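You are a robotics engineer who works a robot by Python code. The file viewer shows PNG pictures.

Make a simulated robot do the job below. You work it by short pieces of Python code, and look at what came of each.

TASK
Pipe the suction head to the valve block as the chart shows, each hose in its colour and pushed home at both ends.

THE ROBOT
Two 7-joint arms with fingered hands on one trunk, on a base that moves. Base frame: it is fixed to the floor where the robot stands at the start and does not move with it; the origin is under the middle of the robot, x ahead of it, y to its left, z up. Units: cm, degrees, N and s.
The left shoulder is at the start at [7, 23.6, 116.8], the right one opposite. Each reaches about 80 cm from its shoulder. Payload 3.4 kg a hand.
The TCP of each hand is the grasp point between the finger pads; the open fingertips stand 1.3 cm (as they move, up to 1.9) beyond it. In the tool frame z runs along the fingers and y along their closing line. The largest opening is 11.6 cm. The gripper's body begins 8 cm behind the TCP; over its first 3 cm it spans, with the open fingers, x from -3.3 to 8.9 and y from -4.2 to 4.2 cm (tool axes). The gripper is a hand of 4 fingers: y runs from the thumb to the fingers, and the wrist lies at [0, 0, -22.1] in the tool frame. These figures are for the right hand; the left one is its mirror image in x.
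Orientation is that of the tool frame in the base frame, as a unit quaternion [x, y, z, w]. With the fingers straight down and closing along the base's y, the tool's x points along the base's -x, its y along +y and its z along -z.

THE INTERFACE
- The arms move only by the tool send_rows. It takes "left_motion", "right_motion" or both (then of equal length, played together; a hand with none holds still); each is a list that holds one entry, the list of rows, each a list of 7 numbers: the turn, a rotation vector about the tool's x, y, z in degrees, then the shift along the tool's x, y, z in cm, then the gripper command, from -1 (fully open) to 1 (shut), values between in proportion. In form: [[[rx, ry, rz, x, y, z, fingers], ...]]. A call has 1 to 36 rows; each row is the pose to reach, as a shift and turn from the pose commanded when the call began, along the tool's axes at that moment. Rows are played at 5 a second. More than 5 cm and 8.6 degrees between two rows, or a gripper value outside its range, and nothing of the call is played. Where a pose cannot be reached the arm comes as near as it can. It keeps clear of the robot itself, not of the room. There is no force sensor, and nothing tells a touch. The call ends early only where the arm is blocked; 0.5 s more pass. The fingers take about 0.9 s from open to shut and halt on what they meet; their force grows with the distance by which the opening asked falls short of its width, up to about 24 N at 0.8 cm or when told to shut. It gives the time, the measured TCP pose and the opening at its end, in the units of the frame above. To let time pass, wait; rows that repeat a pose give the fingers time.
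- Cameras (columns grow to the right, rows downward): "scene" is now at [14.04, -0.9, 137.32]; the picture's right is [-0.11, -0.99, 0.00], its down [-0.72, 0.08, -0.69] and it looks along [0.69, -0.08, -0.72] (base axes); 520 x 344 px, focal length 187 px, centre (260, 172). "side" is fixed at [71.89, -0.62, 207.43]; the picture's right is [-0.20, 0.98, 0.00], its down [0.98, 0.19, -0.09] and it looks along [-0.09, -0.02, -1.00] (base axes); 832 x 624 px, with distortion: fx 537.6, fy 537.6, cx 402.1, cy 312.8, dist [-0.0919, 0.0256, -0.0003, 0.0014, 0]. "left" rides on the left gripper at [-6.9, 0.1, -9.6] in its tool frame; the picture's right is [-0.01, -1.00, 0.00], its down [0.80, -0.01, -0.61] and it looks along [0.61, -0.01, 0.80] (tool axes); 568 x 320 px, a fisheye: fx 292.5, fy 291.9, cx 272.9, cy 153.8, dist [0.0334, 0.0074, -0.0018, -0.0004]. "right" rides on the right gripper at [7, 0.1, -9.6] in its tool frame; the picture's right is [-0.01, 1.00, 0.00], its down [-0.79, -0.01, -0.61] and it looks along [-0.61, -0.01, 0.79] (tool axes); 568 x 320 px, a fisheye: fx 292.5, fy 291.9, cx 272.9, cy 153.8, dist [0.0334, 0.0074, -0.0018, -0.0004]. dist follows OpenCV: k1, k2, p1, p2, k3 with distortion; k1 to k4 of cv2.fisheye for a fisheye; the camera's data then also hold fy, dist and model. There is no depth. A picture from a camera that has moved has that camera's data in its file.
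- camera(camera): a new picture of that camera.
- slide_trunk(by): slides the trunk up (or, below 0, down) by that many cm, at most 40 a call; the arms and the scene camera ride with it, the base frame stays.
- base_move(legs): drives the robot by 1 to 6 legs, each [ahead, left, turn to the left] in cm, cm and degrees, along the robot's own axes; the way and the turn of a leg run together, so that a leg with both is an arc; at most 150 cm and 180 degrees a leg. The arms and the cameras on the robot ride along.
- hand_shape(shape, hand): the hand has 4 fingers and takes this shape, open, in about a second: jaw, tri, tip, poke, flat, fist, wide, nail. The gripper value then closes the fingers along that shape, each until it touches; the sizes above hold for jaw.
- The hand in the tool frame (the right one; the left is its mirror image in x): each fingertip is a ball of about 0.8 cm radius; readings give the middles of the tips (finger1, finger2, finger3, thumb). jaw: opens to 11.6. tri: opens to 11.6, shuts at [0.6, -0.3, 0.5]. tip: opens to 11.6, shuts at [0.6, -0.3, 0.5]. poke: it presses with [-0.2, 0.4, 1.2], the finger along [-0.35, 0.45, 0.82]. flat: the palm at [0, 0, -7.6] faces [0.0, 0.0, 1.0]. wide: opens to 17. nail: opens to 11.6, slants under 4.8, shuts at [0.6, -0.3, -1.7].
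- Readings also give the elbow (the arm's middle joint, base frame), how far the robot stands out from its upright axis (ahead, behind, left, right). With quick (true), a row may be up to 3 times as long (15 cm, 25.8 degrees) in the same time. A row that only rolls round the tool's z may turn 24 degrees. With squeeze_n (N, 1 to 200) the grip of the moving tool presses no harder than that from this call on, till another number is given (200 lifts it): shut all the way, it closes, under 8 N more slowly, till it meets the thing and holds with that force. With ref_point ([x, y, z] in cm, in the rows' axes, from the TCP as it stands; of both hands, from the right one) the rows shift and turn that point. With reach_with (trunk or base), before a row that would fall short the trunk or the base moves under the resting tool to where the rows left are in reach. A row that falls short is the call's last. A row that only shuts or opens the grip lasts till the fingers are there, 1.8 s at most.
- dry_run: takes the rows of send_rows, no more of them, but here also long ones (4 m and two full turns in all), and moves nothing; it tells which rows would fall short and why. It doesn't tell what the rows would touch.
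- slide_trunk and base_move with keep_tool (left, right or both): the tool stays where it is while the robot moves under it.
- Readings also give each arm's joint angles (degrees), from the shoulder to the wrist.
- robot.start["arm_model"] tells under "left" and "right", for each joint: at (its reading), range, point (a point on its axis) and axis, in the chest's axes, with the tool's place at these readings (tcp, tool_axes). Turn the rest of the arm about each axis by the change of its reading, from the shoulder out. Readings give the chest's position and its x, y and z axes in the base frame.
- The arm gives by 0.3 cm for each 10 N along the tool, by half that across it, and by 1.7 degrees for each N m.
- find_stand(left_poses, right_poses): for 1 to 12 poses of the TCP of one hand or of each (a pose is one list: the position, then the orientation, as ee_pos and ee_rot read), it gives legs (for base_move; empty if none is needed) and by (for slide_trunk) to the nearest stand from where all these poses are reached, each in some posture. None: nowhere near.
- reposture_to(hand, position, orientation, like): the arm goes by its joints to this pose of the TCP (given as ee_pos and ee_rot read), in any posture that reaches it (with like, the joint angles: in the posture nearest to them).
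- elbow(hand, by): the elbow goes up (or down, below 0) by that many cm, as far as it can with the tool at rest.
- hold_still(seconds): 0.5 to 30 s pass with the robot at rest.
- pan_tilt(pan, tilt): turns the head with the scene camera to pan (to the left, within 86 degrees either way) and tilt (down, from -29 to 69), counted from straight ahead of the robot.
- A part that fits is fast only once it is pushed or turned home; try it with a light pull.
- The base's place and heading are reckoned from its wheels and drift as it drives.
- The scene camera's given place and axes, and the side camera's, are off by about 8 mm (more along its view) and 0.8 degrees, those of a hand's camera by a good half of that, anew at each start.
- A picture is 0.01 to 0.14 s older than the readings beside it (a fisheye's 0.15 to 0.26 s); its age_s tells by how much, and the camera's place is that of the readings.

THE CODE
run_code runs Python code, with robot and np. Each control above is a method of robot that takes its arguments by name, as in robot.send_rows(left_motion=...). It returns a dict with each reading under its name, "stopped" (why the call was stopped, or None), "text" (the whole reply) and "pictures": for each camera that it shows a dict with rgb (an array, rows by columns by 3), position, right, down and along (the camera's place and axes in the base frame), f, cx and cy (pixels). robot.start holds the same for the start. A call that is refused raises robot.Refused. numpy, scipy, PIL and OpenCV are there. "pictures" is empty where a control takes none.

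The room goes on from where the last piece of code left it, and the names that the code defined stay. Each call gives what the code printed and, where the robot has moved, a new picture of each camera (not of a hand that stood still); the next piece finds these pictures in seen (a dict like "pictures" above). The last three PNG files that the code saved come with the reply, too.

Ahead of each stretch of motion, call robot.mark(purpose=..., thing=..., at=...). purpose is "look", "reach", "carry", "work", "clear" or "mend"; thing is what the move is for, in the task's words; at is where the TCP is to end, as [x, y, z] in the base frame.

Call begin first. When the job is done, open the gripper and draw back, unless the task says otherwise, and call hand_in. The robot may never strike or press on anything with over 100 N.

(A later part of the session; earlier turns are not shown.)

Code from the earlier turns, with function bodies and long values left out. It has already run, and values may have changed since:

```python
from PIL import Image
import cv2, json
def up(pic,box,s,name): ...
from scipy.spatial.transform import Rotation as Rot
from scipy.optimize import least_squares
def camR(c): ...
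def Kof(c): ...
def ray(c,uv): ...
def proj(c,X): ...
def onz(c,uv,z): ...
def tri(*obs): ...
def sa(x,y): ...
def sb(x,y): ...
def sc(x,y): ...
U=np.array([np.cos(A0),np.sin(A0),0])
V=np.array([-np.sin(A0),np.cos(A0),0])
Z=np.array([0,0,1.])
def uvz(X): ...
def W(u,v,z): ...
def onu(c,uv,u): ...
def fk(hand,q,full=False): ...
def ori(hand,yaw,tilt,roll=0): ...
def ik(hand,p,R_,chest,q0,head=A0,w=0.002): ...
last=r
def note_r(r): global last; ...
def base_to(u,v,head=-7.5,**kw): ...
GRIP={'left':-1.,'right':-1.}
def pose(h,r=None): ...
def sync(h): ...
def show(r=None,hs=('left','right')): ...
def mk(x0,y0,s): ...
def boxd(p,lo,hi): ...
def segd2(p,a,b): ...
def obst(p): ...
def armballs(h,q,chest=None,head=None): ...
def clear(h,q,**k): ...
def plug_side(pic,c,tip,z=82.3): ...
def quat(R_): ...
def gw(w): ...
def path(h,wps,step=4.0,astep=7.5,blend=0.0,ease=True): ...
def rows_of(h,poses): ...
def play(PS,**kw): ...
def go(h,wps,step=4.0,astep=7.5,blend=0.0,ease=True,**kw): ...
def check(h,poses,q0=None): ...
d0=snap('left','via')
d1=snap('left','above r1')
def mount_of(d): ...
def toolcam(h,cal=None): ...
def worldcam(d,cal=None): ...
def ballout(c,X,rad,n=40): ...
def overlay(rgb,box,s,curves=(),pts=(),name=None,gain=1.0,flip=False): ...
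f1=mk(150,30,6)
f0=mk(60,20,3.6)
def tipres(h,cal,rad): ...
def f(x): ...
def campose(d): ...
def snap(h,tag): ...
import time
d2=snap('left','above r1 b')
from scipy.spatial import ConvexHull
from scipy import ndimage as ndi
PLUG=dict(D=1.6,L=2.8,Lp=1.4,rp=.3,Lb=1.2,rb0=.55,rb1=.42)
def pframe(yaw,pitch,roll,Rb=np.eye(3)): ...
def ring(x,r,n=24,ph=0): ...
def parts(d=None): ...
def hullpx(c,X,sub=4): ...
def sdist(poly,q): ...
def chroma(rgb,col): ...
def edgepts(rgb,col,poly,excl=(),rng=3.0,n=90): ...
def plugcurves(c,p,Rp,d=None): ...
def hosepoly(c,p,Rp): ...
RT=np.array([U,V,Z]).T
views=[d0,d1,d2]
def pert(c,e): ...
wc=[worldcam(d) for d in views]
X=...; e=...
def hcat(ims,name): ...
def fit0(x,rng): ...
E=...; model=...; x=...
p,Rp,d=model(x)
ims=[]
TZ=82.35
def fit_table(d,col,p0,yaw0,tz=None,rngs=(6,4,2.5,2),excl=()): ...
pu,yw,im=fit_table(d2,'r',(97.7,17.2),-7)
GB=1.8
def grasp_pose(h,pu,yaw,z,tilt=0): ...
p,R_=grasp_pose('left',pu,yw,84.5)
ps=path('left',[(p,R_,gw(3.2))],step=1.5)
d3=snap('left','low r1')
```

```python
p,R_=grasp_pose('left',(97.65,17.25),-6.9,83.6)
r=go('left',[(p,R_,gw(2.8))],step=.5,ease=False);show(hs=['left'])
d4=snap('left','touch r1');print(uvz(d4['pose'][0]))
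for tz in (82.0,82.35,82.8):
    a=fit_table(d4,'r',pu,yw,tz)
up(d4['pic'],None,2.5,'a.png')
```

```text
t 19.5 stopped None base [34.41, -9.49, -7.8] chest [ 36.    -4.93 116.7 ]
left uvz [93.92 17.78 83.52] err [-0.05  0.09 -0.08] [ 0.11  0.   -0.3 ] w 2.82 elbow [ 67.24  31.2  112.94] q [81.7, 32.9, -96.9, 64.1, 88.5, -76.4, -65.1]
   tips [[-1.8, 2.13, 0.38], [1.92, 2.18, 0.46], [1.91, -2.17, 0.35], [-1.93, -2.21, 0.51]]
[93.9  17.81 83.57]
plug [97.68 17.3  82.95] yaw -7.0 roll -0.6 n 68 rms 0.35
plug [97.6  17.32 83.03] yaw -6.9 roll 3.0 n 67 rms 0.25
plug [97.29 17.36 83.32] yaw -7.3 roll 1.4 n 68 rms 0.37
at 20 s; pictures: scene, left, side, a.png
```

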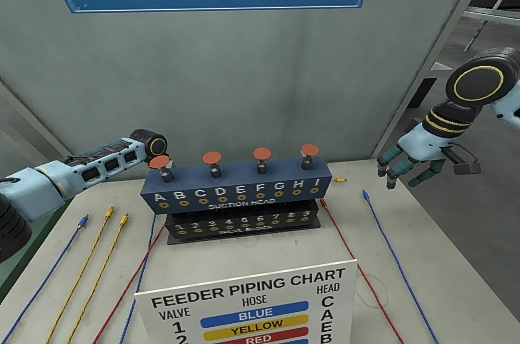

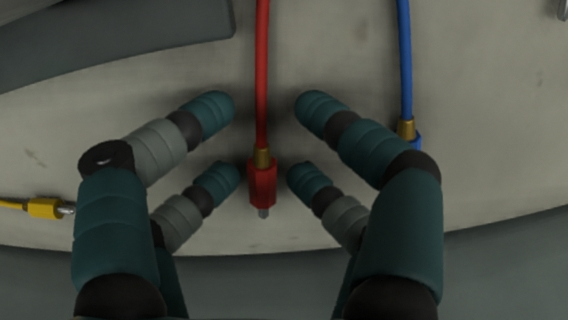

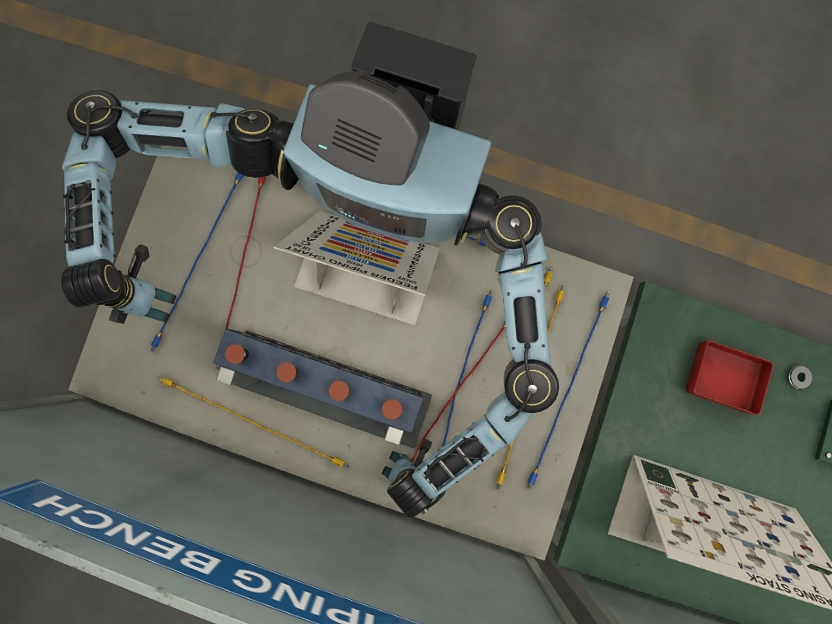

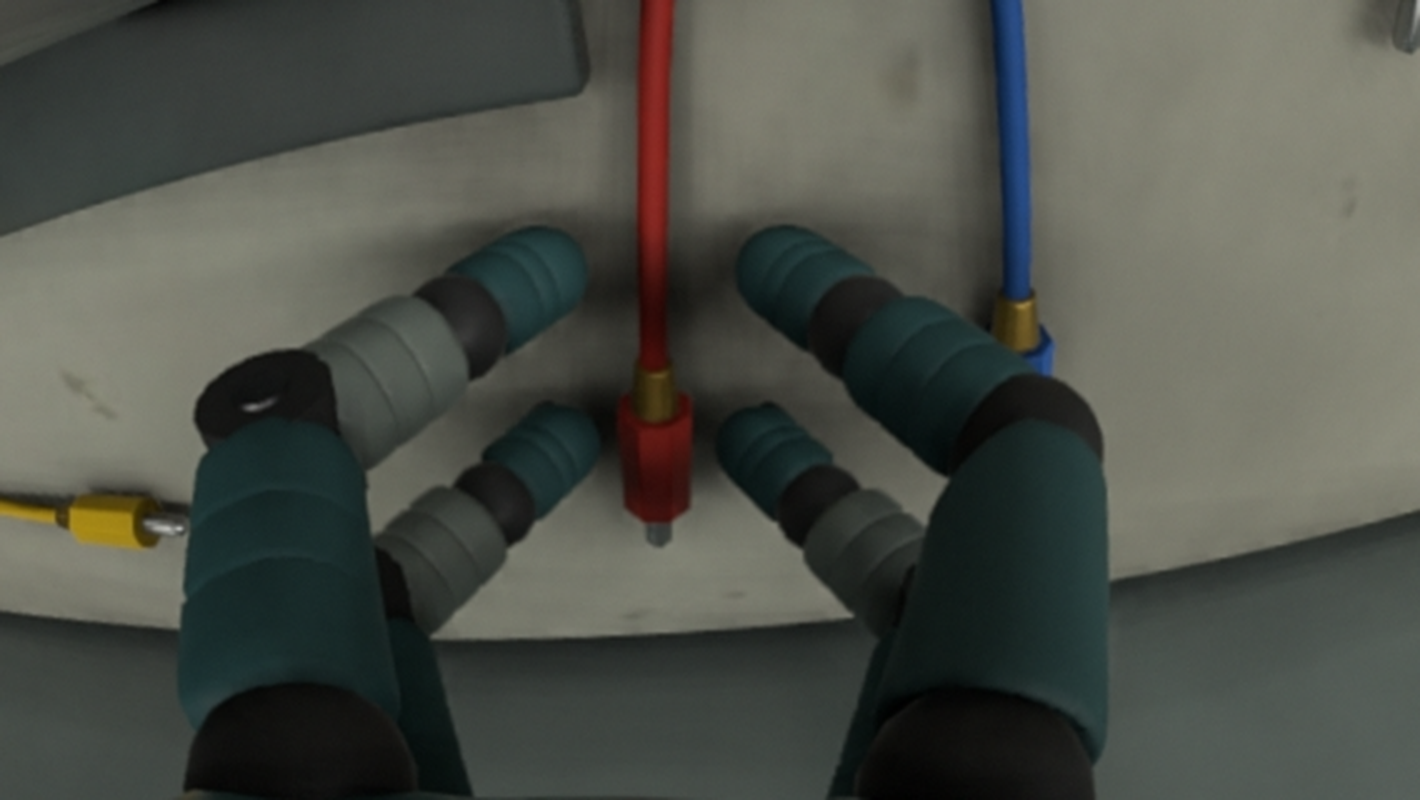

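```python
p,R_=grasp_pose('left',(97.7,17.25),-6.9,83.1)
r=go('left',[(p,R_,gw(2.8))],step=.3,ease=False);show(hs=['left'])
d5=snap('left','touch r1 b');print(uvz(d5['pose'][0]))
a=fit_table(d5,'r',pu,yw)
hcat([overlay(d['pic']['rgb'],(180,70,350,270),4.2,gain=1.4) for d in (d4,d5)],'a.png')
def flow(da,db,pts,hw=10):
    ga,gb=[cv2.cvtColor(np.asarray(d['pic']['rgb']),cv2.COLOR_RGB2GRAY) for d in (da,db)]
    q,st,_=cv2.calcOpticalFlowPyrLK(ga,gb,np.float32(pts).reshape(-1,1,2),None,winSize=(2*hw+1,2*hw+1),maxLevel=1)
    return q.reshape(-1,2)
pts=[(232,36),(42,209),(406,128),(263,205),(215,108),(310,108),(228,175),(300,175)]
q=flow(d4,d5,pts);print(q-pts)
w4,w5=worldcam(d4),worldcam(d5)
print([proj(w4,onz(w4,pp,82.7)+Z*.5)-pp for pp in np.array(pts[:4],float)])
```

```text
t 20.2 stopped None base [34.41, -9.49, -7.8] chest [ 35.9   -4.94 116.74]
left uvz [93.82 17.78 83.34] err [-0.2   0.08  0.24] [ 0.23 -0.11 -0.19] w 2.85 elbow [ 67.17  31.07 112.73] q [81.4, 32.5, -96.9, 63.4, 88.4, -76.3, -65.3]
   tips [[-1.96, 2.27, 0.33], [1.92, 2.18, 0.46], [1.92, -2.12, 0.4], [-1.93, -2.21, 0.51]]
[93.89 17.75 83.37]
plug [97.64 17.28 83.04] yaw -7.3 roll -0.5 n 71 rms 0.33
[[  0.66   2.16]
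 [ -0.55   2.35]
 [  1.8    3.51]
 [  0.33   3.27]
 [ -7.04  -1.06]
 [  0.1    2.95]
 [ -3.46 -59.14]
 [  3.53   1.11]]
[array([-1.71,  3.46]), array([-3.25,  5.04]), array([3.81, 5.89]), array([-0.22,  6.77])]
at 20 s; pictures: scene, side, a.png
```

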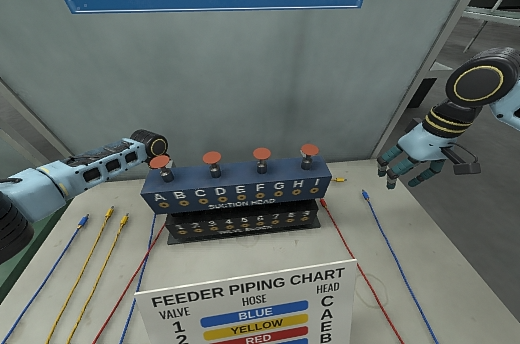

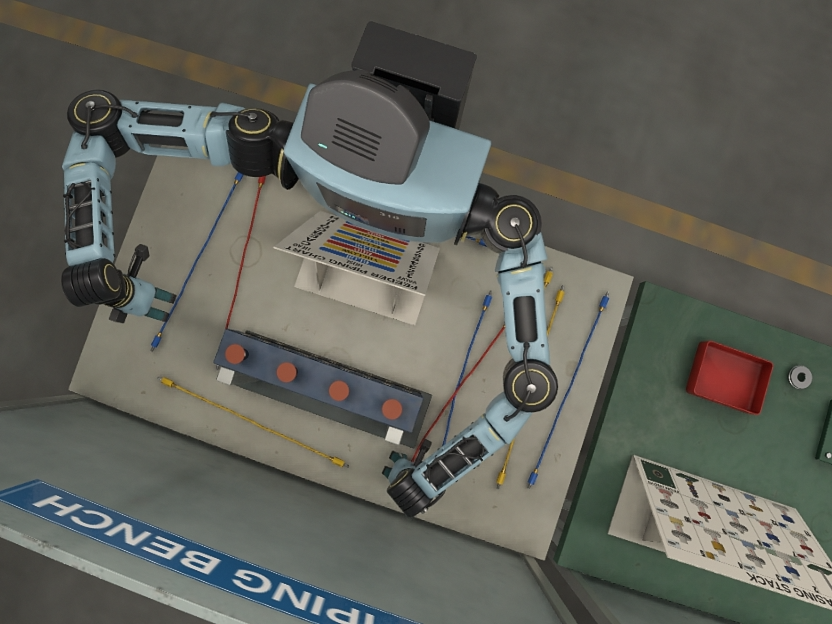

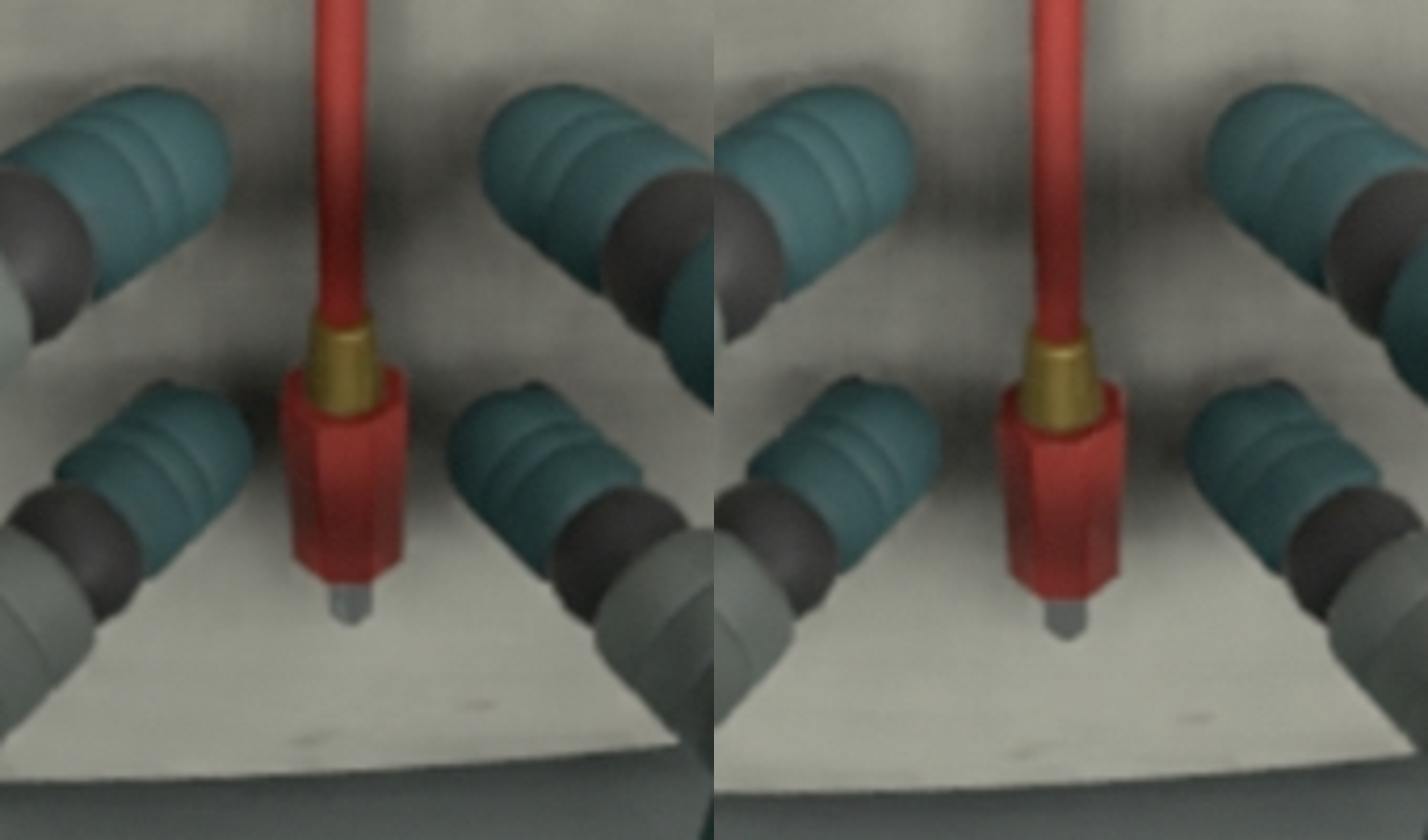

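```python
ZG=83.35
p,R_=grasp_pose('left',(97.65,17.25),-7.0,ZG)
r=play({'left':[(p,R_,gw(2.8)),(p,R_,1.0),(p,R_,1.0)]},squeeze_n=200);show(hs=['left'])
robot.mark(purpose='carry',thing='red hose, end for valve 3',at=W(72.3,3,88.5).tolist())
r=go('left',[(p+W(0,.3,2.0),R_,1.0,.8),(p+W(-2,2,4.5),R_,1.0,2)]);show(hs=['left'])
time.sleep(.4)
d6=snap('left','held r1')
overlay(d6['pic']['rgb'],(180,70,350,270),6,gain=1.4,name='a.png')
```

```text
t 21.4 stopped None base [34.41, -9.49, -7.8] chest [ 36.    -5.01 116.76]
left uvz [93.84 17.78 83.38] err [-0.14  0.08  0.03] [ 0.11  0.   -0.2 ] w 0.68 elbow [ 67.17  31.07 112.73] q [81.4, 32.7, -96.8, 63.7, 88.4, -76.3, -65.3]
   tips [[-1.89, 1.1, 0.4], [1.88, 1.4, 0.51], [1.92, -1.38, 0.46], [-1.9, -1.03, 0.46]]
t 23.4 stopped None base [34.41, -9.49, -7.8] chest [ 35.98  -4.99 116.63]
left uvz [91.95 19.68 87.81] err [-0.03 -0.02 -0.04] [ 0.12 -0.11 -0.2 ] w 0.02 elbow [ 65.36  34.55 115.19] q [87.0, 40.9, -97.4, 75.1, 90.1, -80.1, -62.7]
   tips [[-1.91, 1.01, 0.57], [1.93, 0.53, 0.14], [1.95, -0.57, 0.24], [-1.9, -0.64, 0.67]]
at 23 s; pictures: scene, left, side, a.png
```

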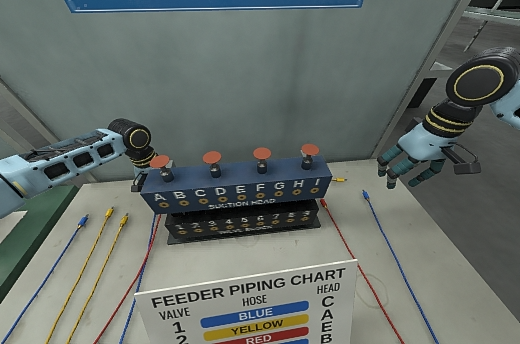

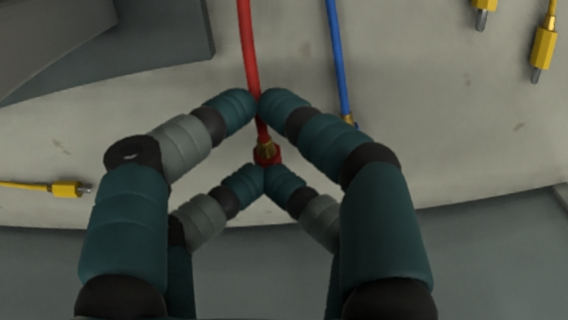

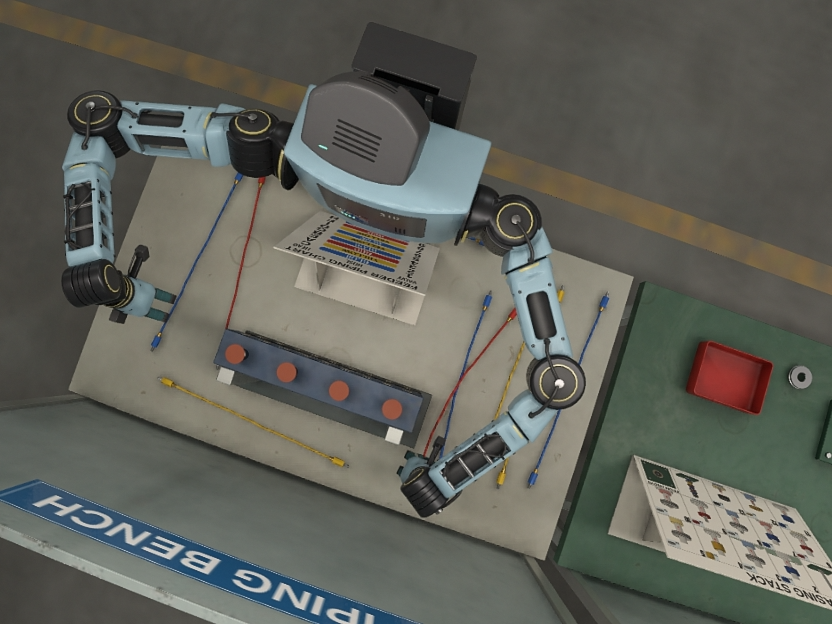

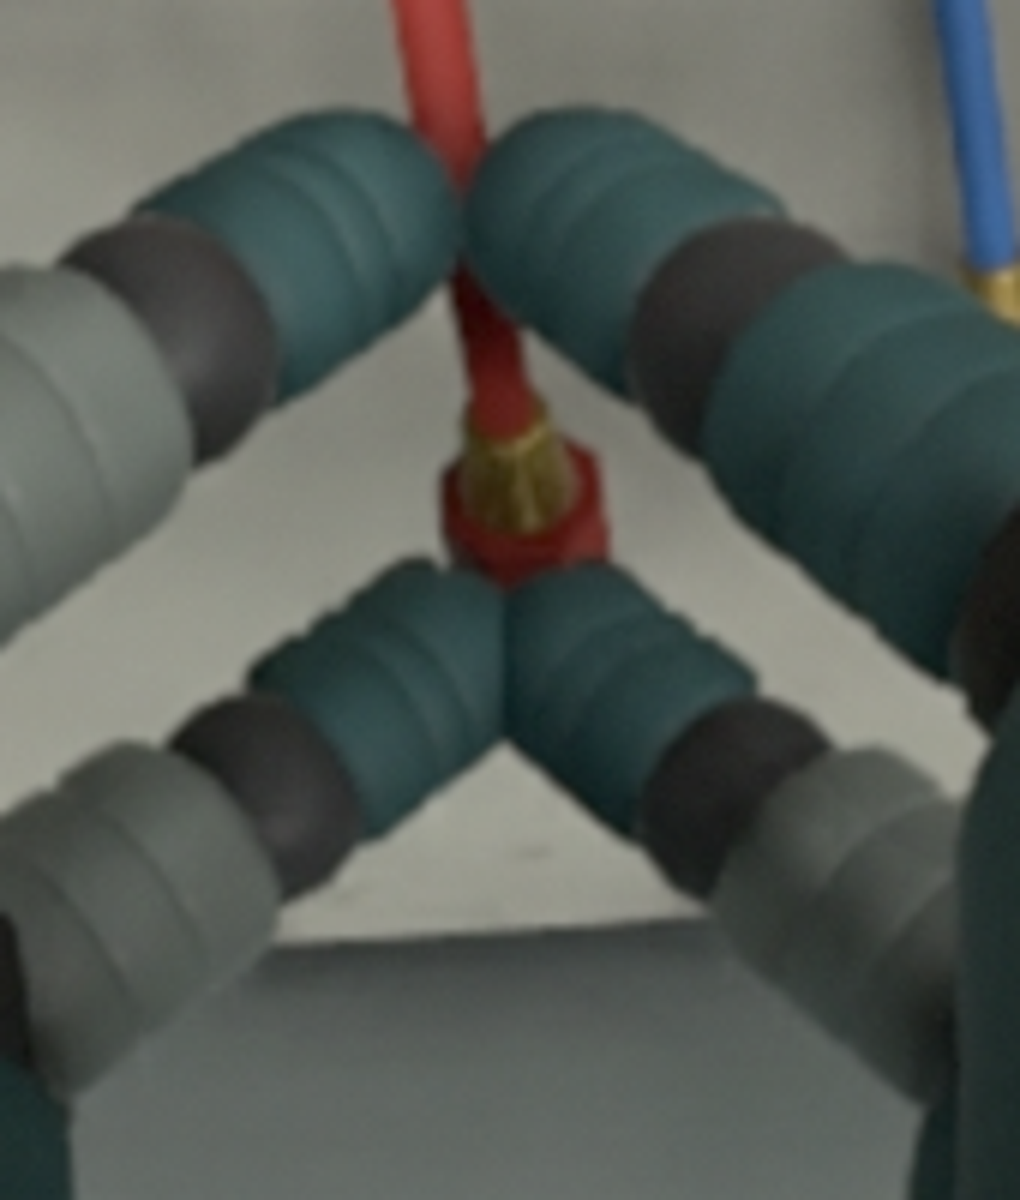

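```python
robot.mark(purpose='mend',thing='red hose plug',at=W(92,19.6,84).tolist())
R_=ori('left',-7,0)
r=go('left',[(W(92.2,19.6,83.9),R_,1.0)],step=1.2)
r=play({'left':[(W(92.2,19.6,83.9),R_,gw(3.0))]+[(W(92.2,19.6,z),R_,gw(w)) for z,w in((84.8,3.6),(86.2,4.2),(87,4.6))]})
r=note_r(robot.hand_shape(shape='nail',hand='left'));GRIP['left']=-1.
r=go('left',[(W(92.2,19.6,85.8),R_,gw(2.8))]);show(hs=['left'])
time.sleep(.4)
d7=snap('left','nail above r1')
up(d7['pic'],None,2.5,'a.png')
```

```text
t 29.4 stopped None base [34.41, -9.49, -7.8] chest [ 36.02  -5.02 116.61]
left uvz [92.08 19.71 85.68] err [-0.12  0.11 -0.12] [ 0.   -0.23 -0.2 ] w 2.92 elbow [ 65.19  33.95 114.04] q [83.9, 39.9, -96.4, 73.0, 88.4, -78.5, -63.5]
   tips [[-1.91, 2.26, -1.75], [1.87, 2.36, -1.74], [1.97, -2.37, -1.7], [-2.0, -2.34, -1.68]]
at 29 s; pictures: scene, left, side, a.png
```

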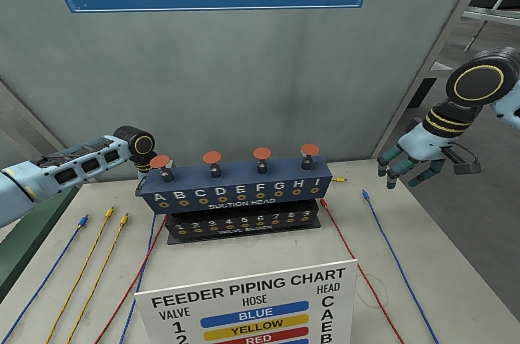

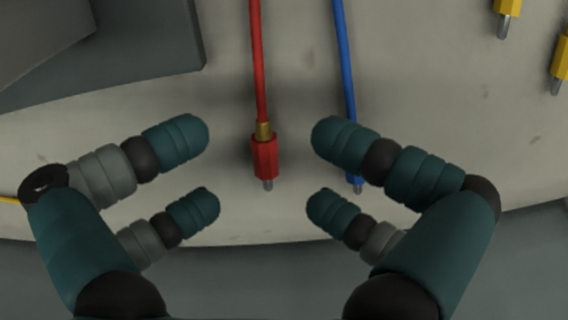

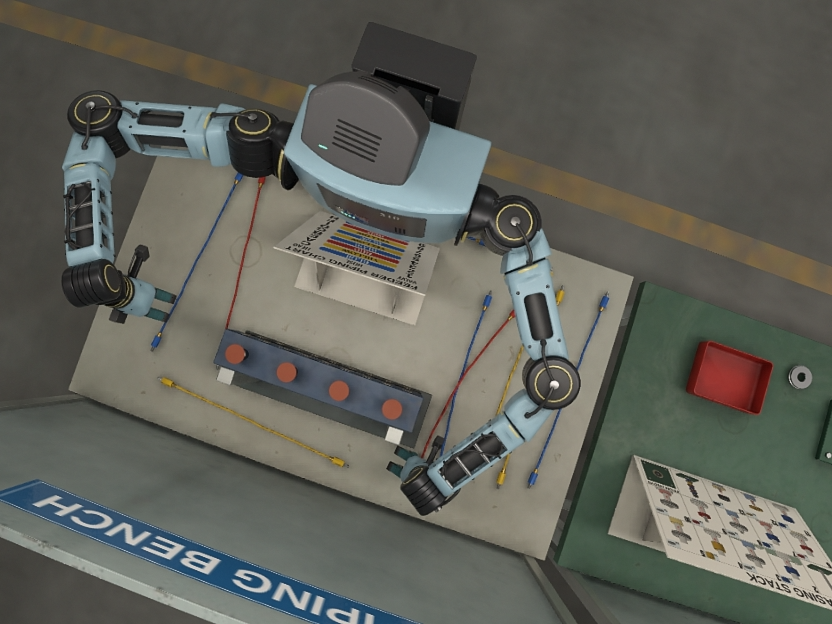

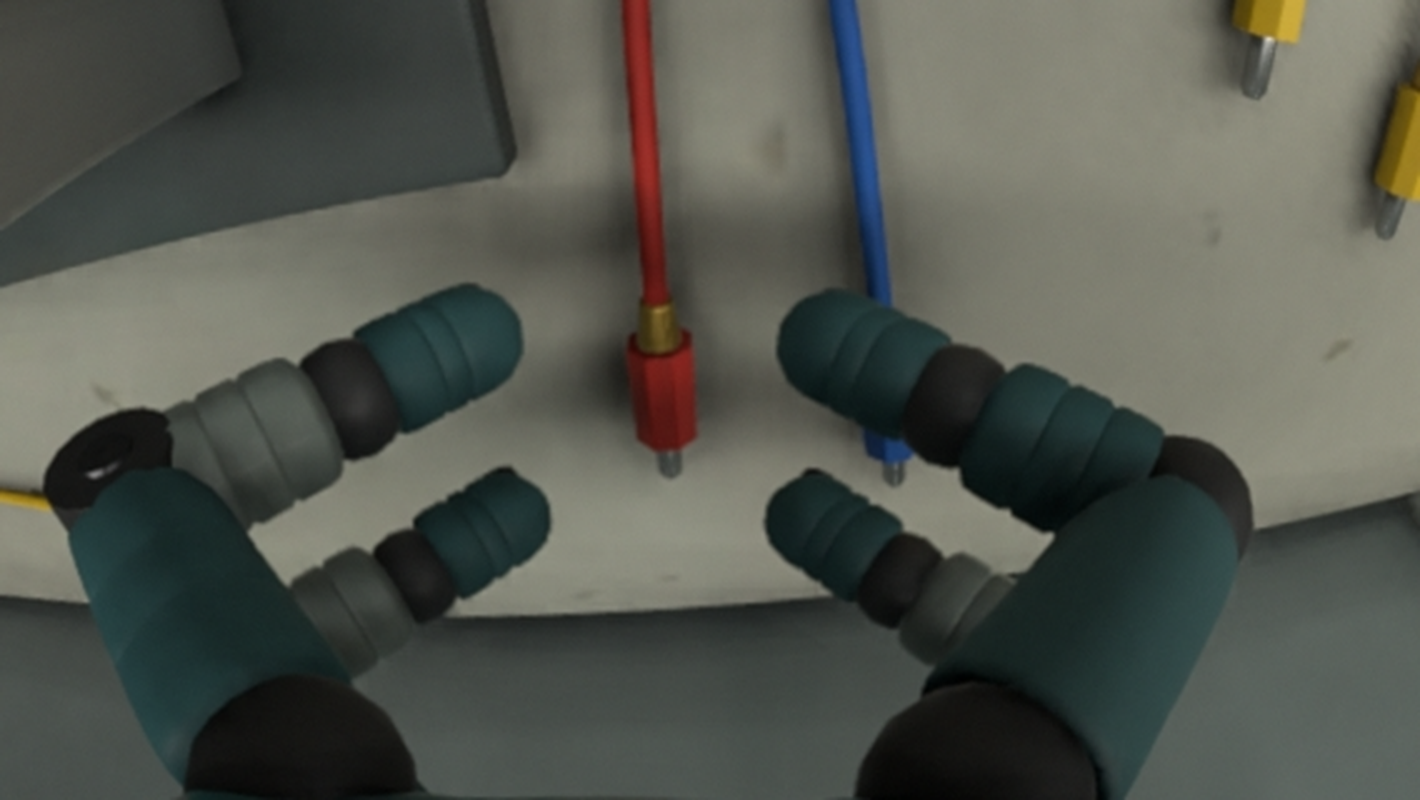

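```python
def onx(c,uv,x):
    d=ray(c,uv);p=np.array(c['position']);return p+d*((x-p[0])/d[...,0])[...,None]
g=lambda x,y:(x/2.5-.3,y/2.5-.3)
tc=toolcam('left')
print('nail',[onx(tc,g(*p),-1.9) for p in [(465,343),(352,400),(110,465),(835,348),(952,405),(1195,490)]])
print('nail front',[onx(tc,g(*p),1.9) for p in [(502,517),(415,577),(815,520),(900,580)]])
print('tip',[onx(tc,g(*p),-1.9) for p in [(510,272),(438,325),(248,402),(802,272),(872,327),(1052,432)]])
pu,yw,im=fit_table(d7,'r',(95.7,19.0),-6);im.save('a.png')
print(uvz(onz(worldcam(d7),g(888,440),83.2)))
```

```text
nail [array([-1.9 ,  2.56, -1.93]), array([-1.9 ,  3.81, -3.22]), array([-1.9 ,  7.01, -4.65]), array([-1.9 , -2.55, -2.  ]), array([-1.9 , -3.88, -3.24]), array([-1.9 , -6.76, -4.91])]
nail front [array([ 1.9 ,  2.65, -1.73]), array([ 1.9 ,  3.89, -3.14]), array([ 1.9 , -2.78, -1.73]), array([ 1.9 , -4.03, -3.09])]
tip [array([-1.9 ,  2.32,  0.11]), array([-1.9 ,  3.1 , -1.46]), array([-1.9 ,  5.39, -3.29]), array([-1.9 , -2.38,  0.14]), array([-1.9 , -3.19, -1.46]), array([-1.9 , -5.11, -3.78])]
plug [95.86 19.44 83.03] yaw -3.5 roll 1.8 n 73 rms 0.17
[96.68 24.64 83.2 ]
at 29 s; pictures: a.png
```

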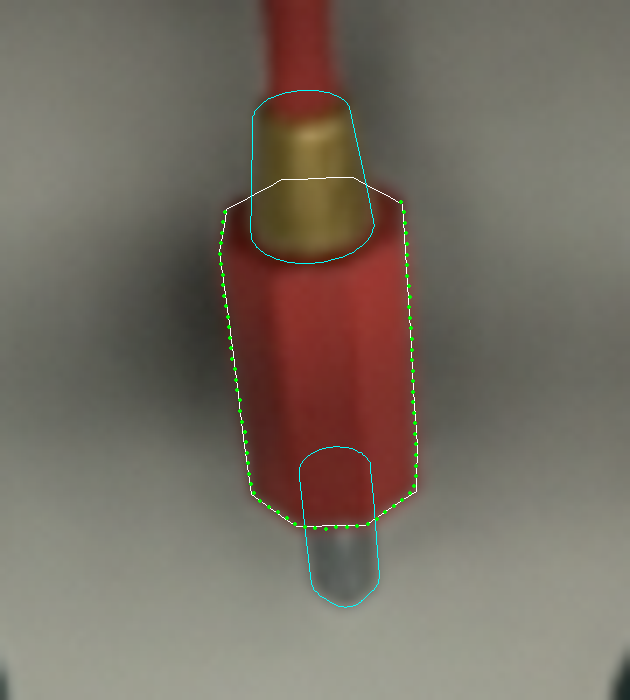

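```python
ZN=81.1
robot.mark(purpose='reach',thing='red hose plug',at=grasp_pose('left',pu,yw,ZN)[0].tolist())
p,R_=grasp_pose('left',pu,yw,ZN)
r=go('left',[(p+Z*1.2,R_,gw(2.4),2),(p,R_,gw(2.4),.6)]);show(hs=['left'])
d8=snap('left','nail down')
r=play({'left':[(p,R_,1.0),(p,R_,1.0)]},squeeze_n=5);show(hs=['left'])
d9=snap('left','nail shut')
robot.mark(purpose='carry',thing='red hose, end for valve 3',at=W(72.3,3,86.5).tolist())
r=go('left',[(p+Z*3.2,R_,1.0,.8)],ease=False);show(hs=['left'])
time.sleep(.4)
d10=snap('left','nail lifted')
hcat([overlay(d['pic']['rgb'],(205,90,325,290),4.2,gain=1.4) for d in (d8,d9,d10)],'a.png')
```

```text
t 30.9 stopped None base [34.41, -9.49, -7.8] chest [ 35.95  -4.97 117.12]
left uvz [92.1  19.62 81.1 ] err [-0.07 -0.05 -0.  ] [ 0.   -0.11 -0.26] w 2.51 elbow [ 66.21  32.94 112.42] q [79.9, 37.1, -99.3, 68.3, 87.9, -72.5, -61.3]
   tips [[-1.89, 2.01, -1.78], [1.9, 1.99, -1.73], [1.94, -2.0, -1.81], [-1.91, -1.91, -1.74]]
t 32.0 stopped None base [34.41, -9.49, -7.8] chest [ 35.96  -4.98 117.11]
left uvz [92.06 19.62 81.14] err [-0.11 -0.04  0.04] [ 0.01 -0.23 -0.26] w 0.42 elbow [ 65.88  32.98 112.33] q [79.9, 37.4, -99.3, 68.7, 87.8, -72.5, -61.1]
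   tips [[-1.94, 1.0, -1.62], [1.98, 1.52, -1.65], [1.85, -1.37, -1.66], [-1.91, -0.78, -1.68]]
t 33.5 stopped None base [34.41, -9.49, -7.8] chest [ 36.    -4.96 117.11]
left uvz [92.18 19.69 84.19] err [ 0.01  0.03 -0.11] [ 0.   -0.11 -0.26] w 0.18 elbow [ 65.47  33.52 113.51] q [82.5, 39.1, -97.8, 71.6, 88.3, -76.1, -60.4]
   tips [[-1.97, 0.9, -1.59], [1.91, 1.27, -1.78], [1.93, -1.32, -1.87], [-1.88, -0.75, -1.63]]
at 34 s; pictures: scene, left, side, a.png
```

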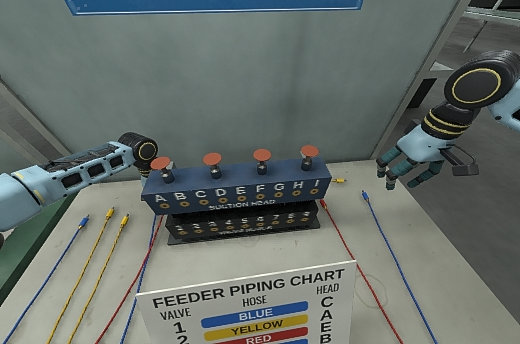

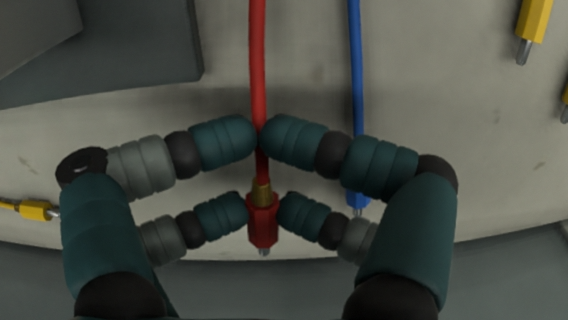

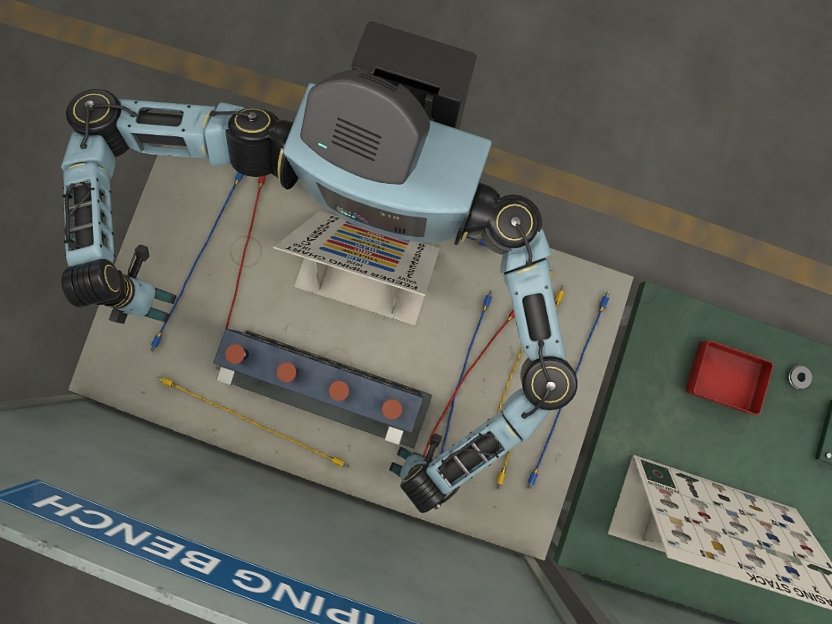

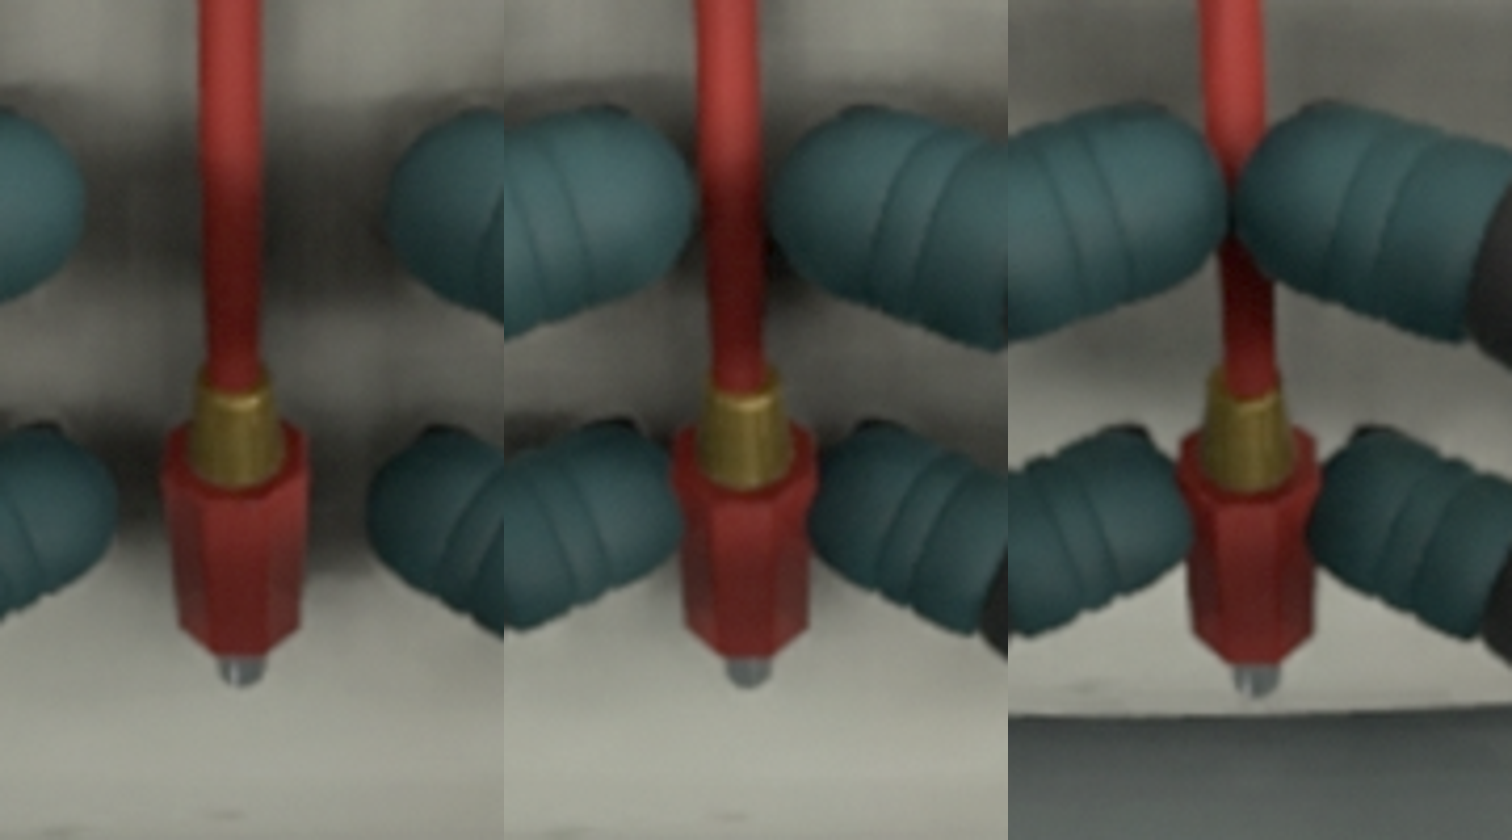

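```python
def armballs(h,q,chest=None,head=None):
    chest=np.array(last['chest position']) if chest is None else chest
    head=np.radians(last['robot x, y, heading'][2]) if head is None else head
    C=Rot.from_euler('z',head).as_matrix();P_,Rt,pts=fk(h,q,True)
    w=lambda x:uvz(C@x+chest);B=[]
    for t in np.linspace(0,1,8): B.append(('upper',w(pts[1]*(1-t)+pts[3]*t),5.))
    for t in np.linspace(0,1,10): B.append(('fore',w(pts[3]*(1-t)+pts[5]*t),4.8 if t==0 else 4.))
    s=1 if h=='right' else -1
    L=[('wr',(0,0,-17),3.1),('wr',(0,0,-13.5),3.2),('palm',(0,1.5,-10.5),3.3),('palm',(0,-1.5,-10.5),3.3),('cam',(7.4*s,0,-9.7),1.9),('cam',(5*s,0,-11),1.5),('pin',(-4.9*s,0,-1.7),.3)]
    for a in(-1.9,1.9):
        for b in(-1,1): L+=[('knuckle',(a,6.5*b,-4.9),1.3),('knuckle',(a,4.5*b,-7.5),1.3),('dip',(a,3.4*b,-3.2),.9)]
    for n,x,rr in L: B.append((n,w(P_+Rt@np.array(x)),rr))
    return B
Rv=ori('left',0,1)
ps=path('left',[(W(90,24.5,86),ori('left',-2,0),1.,2.2),(W(72,25,87),Rv,1.,3),(W(69,20,87),Rv,1.,2.5),(W(68.8,12,87),Rv,1.,2.5)],blend=1)
check('left',ps)
r=play({'left':ps});show(hs=['left'])
time.sleep(.4)
d11=snap('left','way in')
up(d11['pic'],None,2.5,'a.png')
```

```text
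n 16 ikerr 0.0 worst [((1.2, 'post', 'knuckle'), [91.8, 20.6, 84.6]), ((1.3, 'post', 'knuckle'), [91.0, 22.4, 85.2])] qend [  83.   59. -100.  135.   75.  -81.  -13.]
t 37.3 stopped None base [34.41, -9.49, -7.8] chest [ 35.94  -5.01 116.84]
left uvz [68.68 12.15 87.04] err [-0.12  0.15  0.04] [ 0.08 -0.14 -0.3 ] w 0.18 elbow [ 58.85  40.94 114.2 ] q [82.6, 59.6, -99.8, 135.7, 74.4, -81.2, -12.5]
   tips [[-1.97, 0.9, -1.59], [1.91, 1.27, -1.78], [1.93, -1.32, -1.87], [-1.88, -0.75, -1.63]]
at 37 s; pictures: scene, left, side, a.png
```

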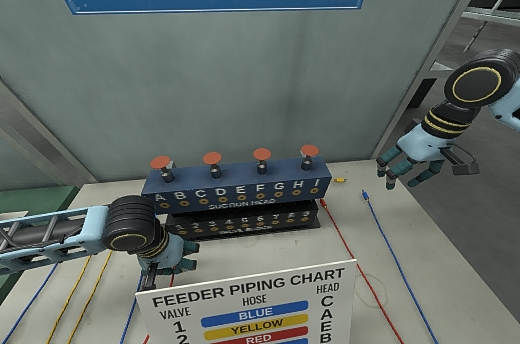

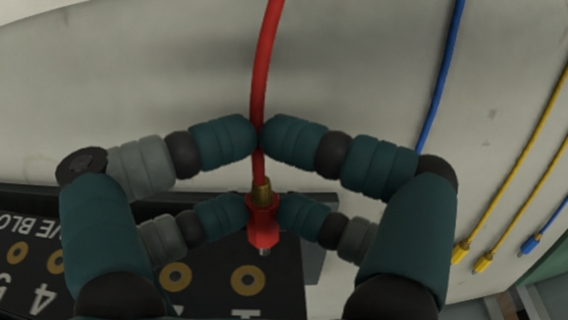

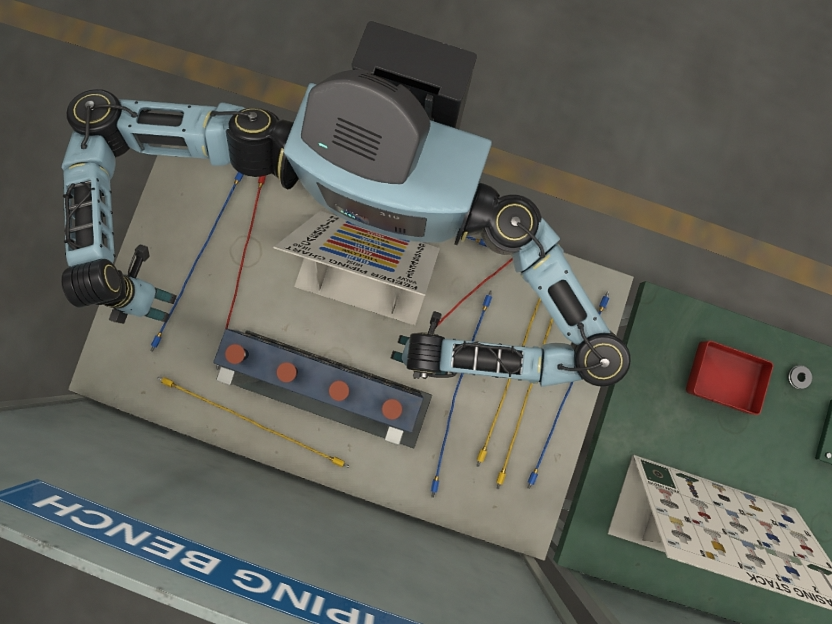

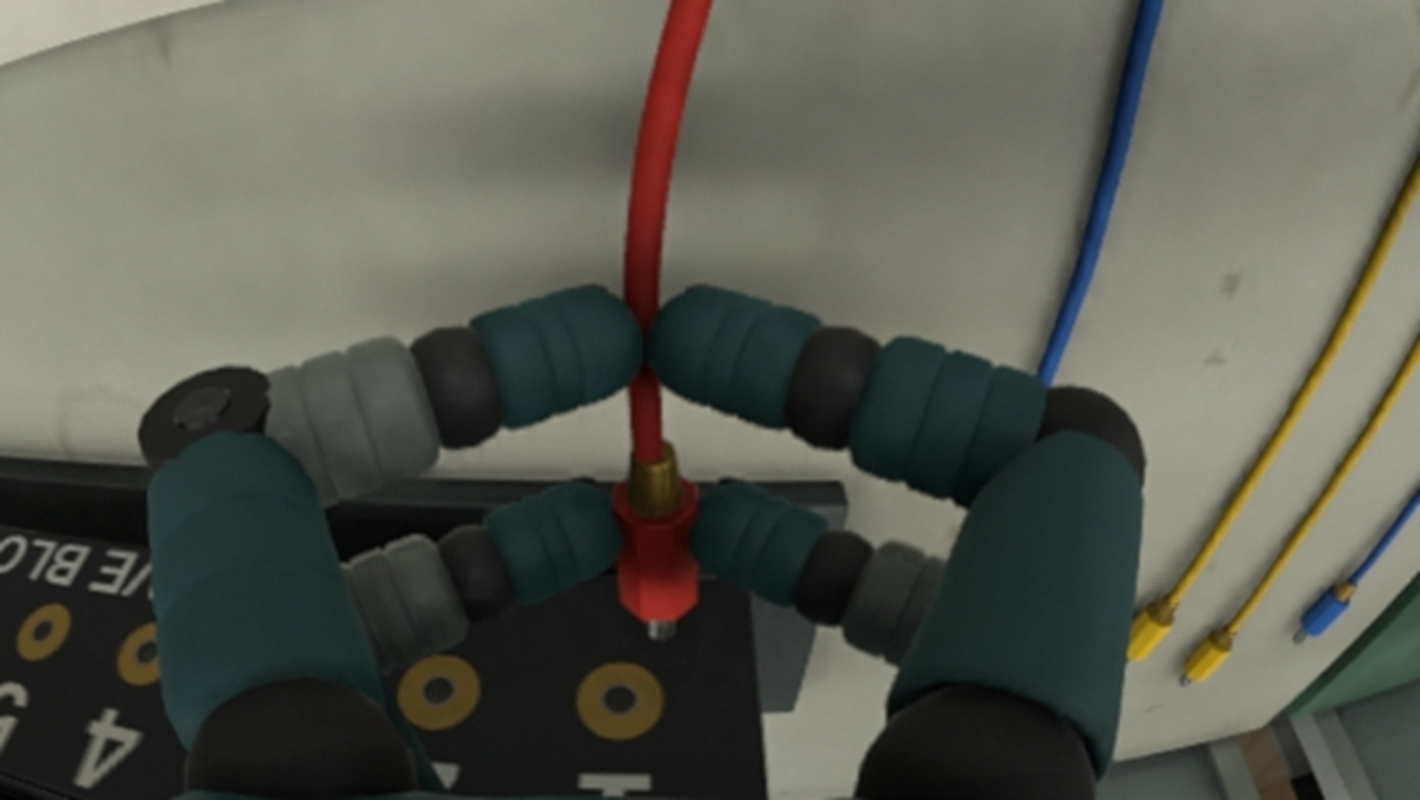

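```python
FIX=dict(u=76.3,v=-5.6,zv=88.3,zh=102.3,yaw=0.,pitch=4.2,ro=1.05,ri=.38)
def port(row,i,F=None):
    F=F or FIX;a=np.radians(F['yaw']);s=(5-i)*F['pitch']
    return W(F['u']-s*np.sin(a),F['v']+s*np.cos(a),F['zv'] if row=='v' else F['zh'])
def brass(rgb):
    f=np.asarray(rgb,np.float32);return (f[...,0]+f[...,1])/2-f[...,2]
def ringedges(c,row,i,F,rng,rad='ro',excl=()):
    Rp=pframe(F['yaw'],0,0,RT);X=port(row,i,F)+ring(0,F[rad],36)@Rp.T;q=proj(c,X);cen=proj(c,port(row,i,F));img=brass(c['rgb']);out=[]
    tg=np.roll(q,-1,0)-np.roll(q,1,0);nr=np.c_[tg[:,1],-tg[:,0]];nr/=np.linalg.norm(nr,axis=1)[:,None];nr*=np.sign(((q-cen)*nr).sum(1))[:,None]
    if rad=='ri': nr=-nr
    o=np.arange(-rng-3,rng+3.01,.25);f=np.asarray(c['rgb'],np.float32)
    for a,nn in zip(q,nr):
        xy=a+o[:,None]*nn
        if xy.min()<1 or xy[:,0].max()>566 or xy[:,1].max()>318: continue
        if any(sdist(e,a[None])[0]<2.5 for e in excl): continue
        pr=ndi.map_coordinates(img,[xy[:,1],xy[:,0]],order=1);gr=-np.gradient(ndi.gaussian_filter1d(pr,3));m=np.where(abs(o)<=rng)[0];k=m[gr[m].argmax()]
        if k in(m[0],m[-1]) or pr[k-10]-pr[k+10]<18 or pr[k-10]<22 or pr[k+10]>18: continue
        w=np.clip(gr[k-8:k+9]-gr[k]*.35,0,None);out.append(a+nn*(w@o[k-8:k+9])/w.sum())
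    return np.array(out).reshape(-1,2)
def ringres(c,row,i,F,E,rad='ro'):
    if len(E)==0: return np.zeros(0)
    Rp=pframe(F['yaw'],0,0,RT);q=proj(c,port(row,i,F)+ring(0,F[rad],48)@Rp.T)
    if np.cross(np.r_[q[0]-q.mean(0),0],np.r_[q[12]-q.mean(0),0])[2]<0: q=q[::-1]
    return sdist(q,E)
c=worldcam(d11)
obs={1:g(620,701),2:g(439,692),5:g(43,632)}
def f(x):
    F=dict(FIX,u=x[0],v=x[1],zv=x[2],yaw=x[3]);return np.r_[np.concatenate([proj(c,port('v',i,F))-uv for i,uv in obs.items()])/.5,x[3]/.5]
s=least_squares(f,[76.3,-5.6,88.3,0]);print(s.x,s.fun)
FIX.update(u=s.x[0],v=s.x[1],zv=s.x[2],yaw=s.x[3])
def fingerpolys(d):
    tc=toolcam(d['h']);o=[]
    for X in d['tips']:
        sg=np.sign(X[1]) if abs(X[1])>.1 else 1
        pts=[np.array(X),X+np.array([0,1.45*sg,-1.5]),X+np.array([0,4.6*sg,-3.1]),np.array([X[0],2.8*sg,-8.6])]
        for a,b,r0,r1 in zip(pts[:-1],pts[1:],(.74,.95,1.25),(.9,1.15,1.45)):
            u=np.r_[ballout(tc,a,r0,16),ballout(tc,b,r1,16)];o.append(u[ConvexHull(u).vertices])
    return o
def fit_hand(d,col,x0=None,rngs=(6,4,2.5,2),zs=.15,verbose=True):
    """plug pose in the tool frame: front face middle x,y,z, yaw, pitch, roll"""
    h=d['h'];c=toolcam(h);s_=1 if h=='left' else -1;Rb=np.diag([s_,-s_,-1.]);fp=fingerpolys(d)
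    x=np.array([3.65*s_,0,-1.75,0,0,0.]) if x0 is None else np.array(x0,float)
    mod=lambda x:(x[:3],pframe(x[3],x[4],x[5],Rb));rgb=d['pic']['rgb']
    for rng in rngs:
        p,Rp=mod(x);E=edgepts(rgb,col,hullpx(c,p+parts()['body']@Rp.T),[hosepoly(c,p,Rp),*fp],rng,n=130)
        def f(x):
            p,Rp=mod(x);return np.r_[sdist(hullpx(c,p+parts()['body']@Rp.T),E)/.6,x[4]/5,x[5]/10,((p-Rp[:,0]*(abs(p[0])-1.9))[2]+1.75)/zs]
        s=least_squares(f,x,loss='soft_l1');x=s.x
    p,Rp=mod(x);u=proj(c,p-1.2*Rp[:,0]).astype(int)
    im=overlay(rgb,(u[0]-36,u[1]-50,u[0]+36,u[1]+45),7,plugcurves(c,p,Rp),[(E,'lime')],gain=1.4)
    if verbose: print('in hand',x,'n',len(E),'rms %.2f'%(.6*np.sqrt(np.mean(s.fun[:-3]**2))),'tip',p+Rp[:,0]*PLUG['Lp'],'sd',np.sqrt(np.diag(np.linalg.inv(s.jac.T@s.jac))))
    return x,im
ims=[]
for d in (d8,d9,d10,d11):
    x,im=fit_hand(d,'r');ims.append(im)
hcat(ims[::3]+[ims[2]],'a.png')
fp=fingerpolys(d11)
overlay(c['rgb'],(0,100,340,320),4.2,[(proj(c,port('v',i)+ring(0,FIX[k],40)@RT.T),'white') for i in range(1,7) for k in('ro','ri')]+[(np.r_[e,e[:1]],'red') for e in fp],name='b.png',gain=1.4)
up(seen['side'],(430,200,660,360),6,'c.png')
```

```text
[75.96 -5.51 89.51  0.16] [ 0.54  0.35 -0.81  0.06  0.49 -0.5   0.32]
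in hand [ 3.51  0.01 -1.9  -0.36 -1.82  1.19] n 101 rms 0.30 tip [ 4.96  0.02 -1.85] sd [0.05 0.01 0.03 0.25 0.94 1.21]
in hand [ 3.78 -0.02 -1.77  0.12  2.78 -0.23] n 84 rms 0.53 tip [ 5.23 -0.03 -1.84] sd [0.06 0.01 0.04 0.34 1.3  1.43]
in hand [ 3.95 -0.05 -1.75  0.66  4.52  0.95] n 65 rms 0.35 tip [ 5.4  -0.06 -1.86] sd [0.09 0.01 0.05 0.38 1.72 1.69]
in hand [ 3.37 -0.07 -2.13  0.2  -1.21 -0.12] n 63 rms 0.23 tip [ 4.82 -0.07 -2.1 ] sd [0.07 0.01 0.04 0.42 1.21 1.53]
at 37 s; pictures: a.png, b.png, c.png
```

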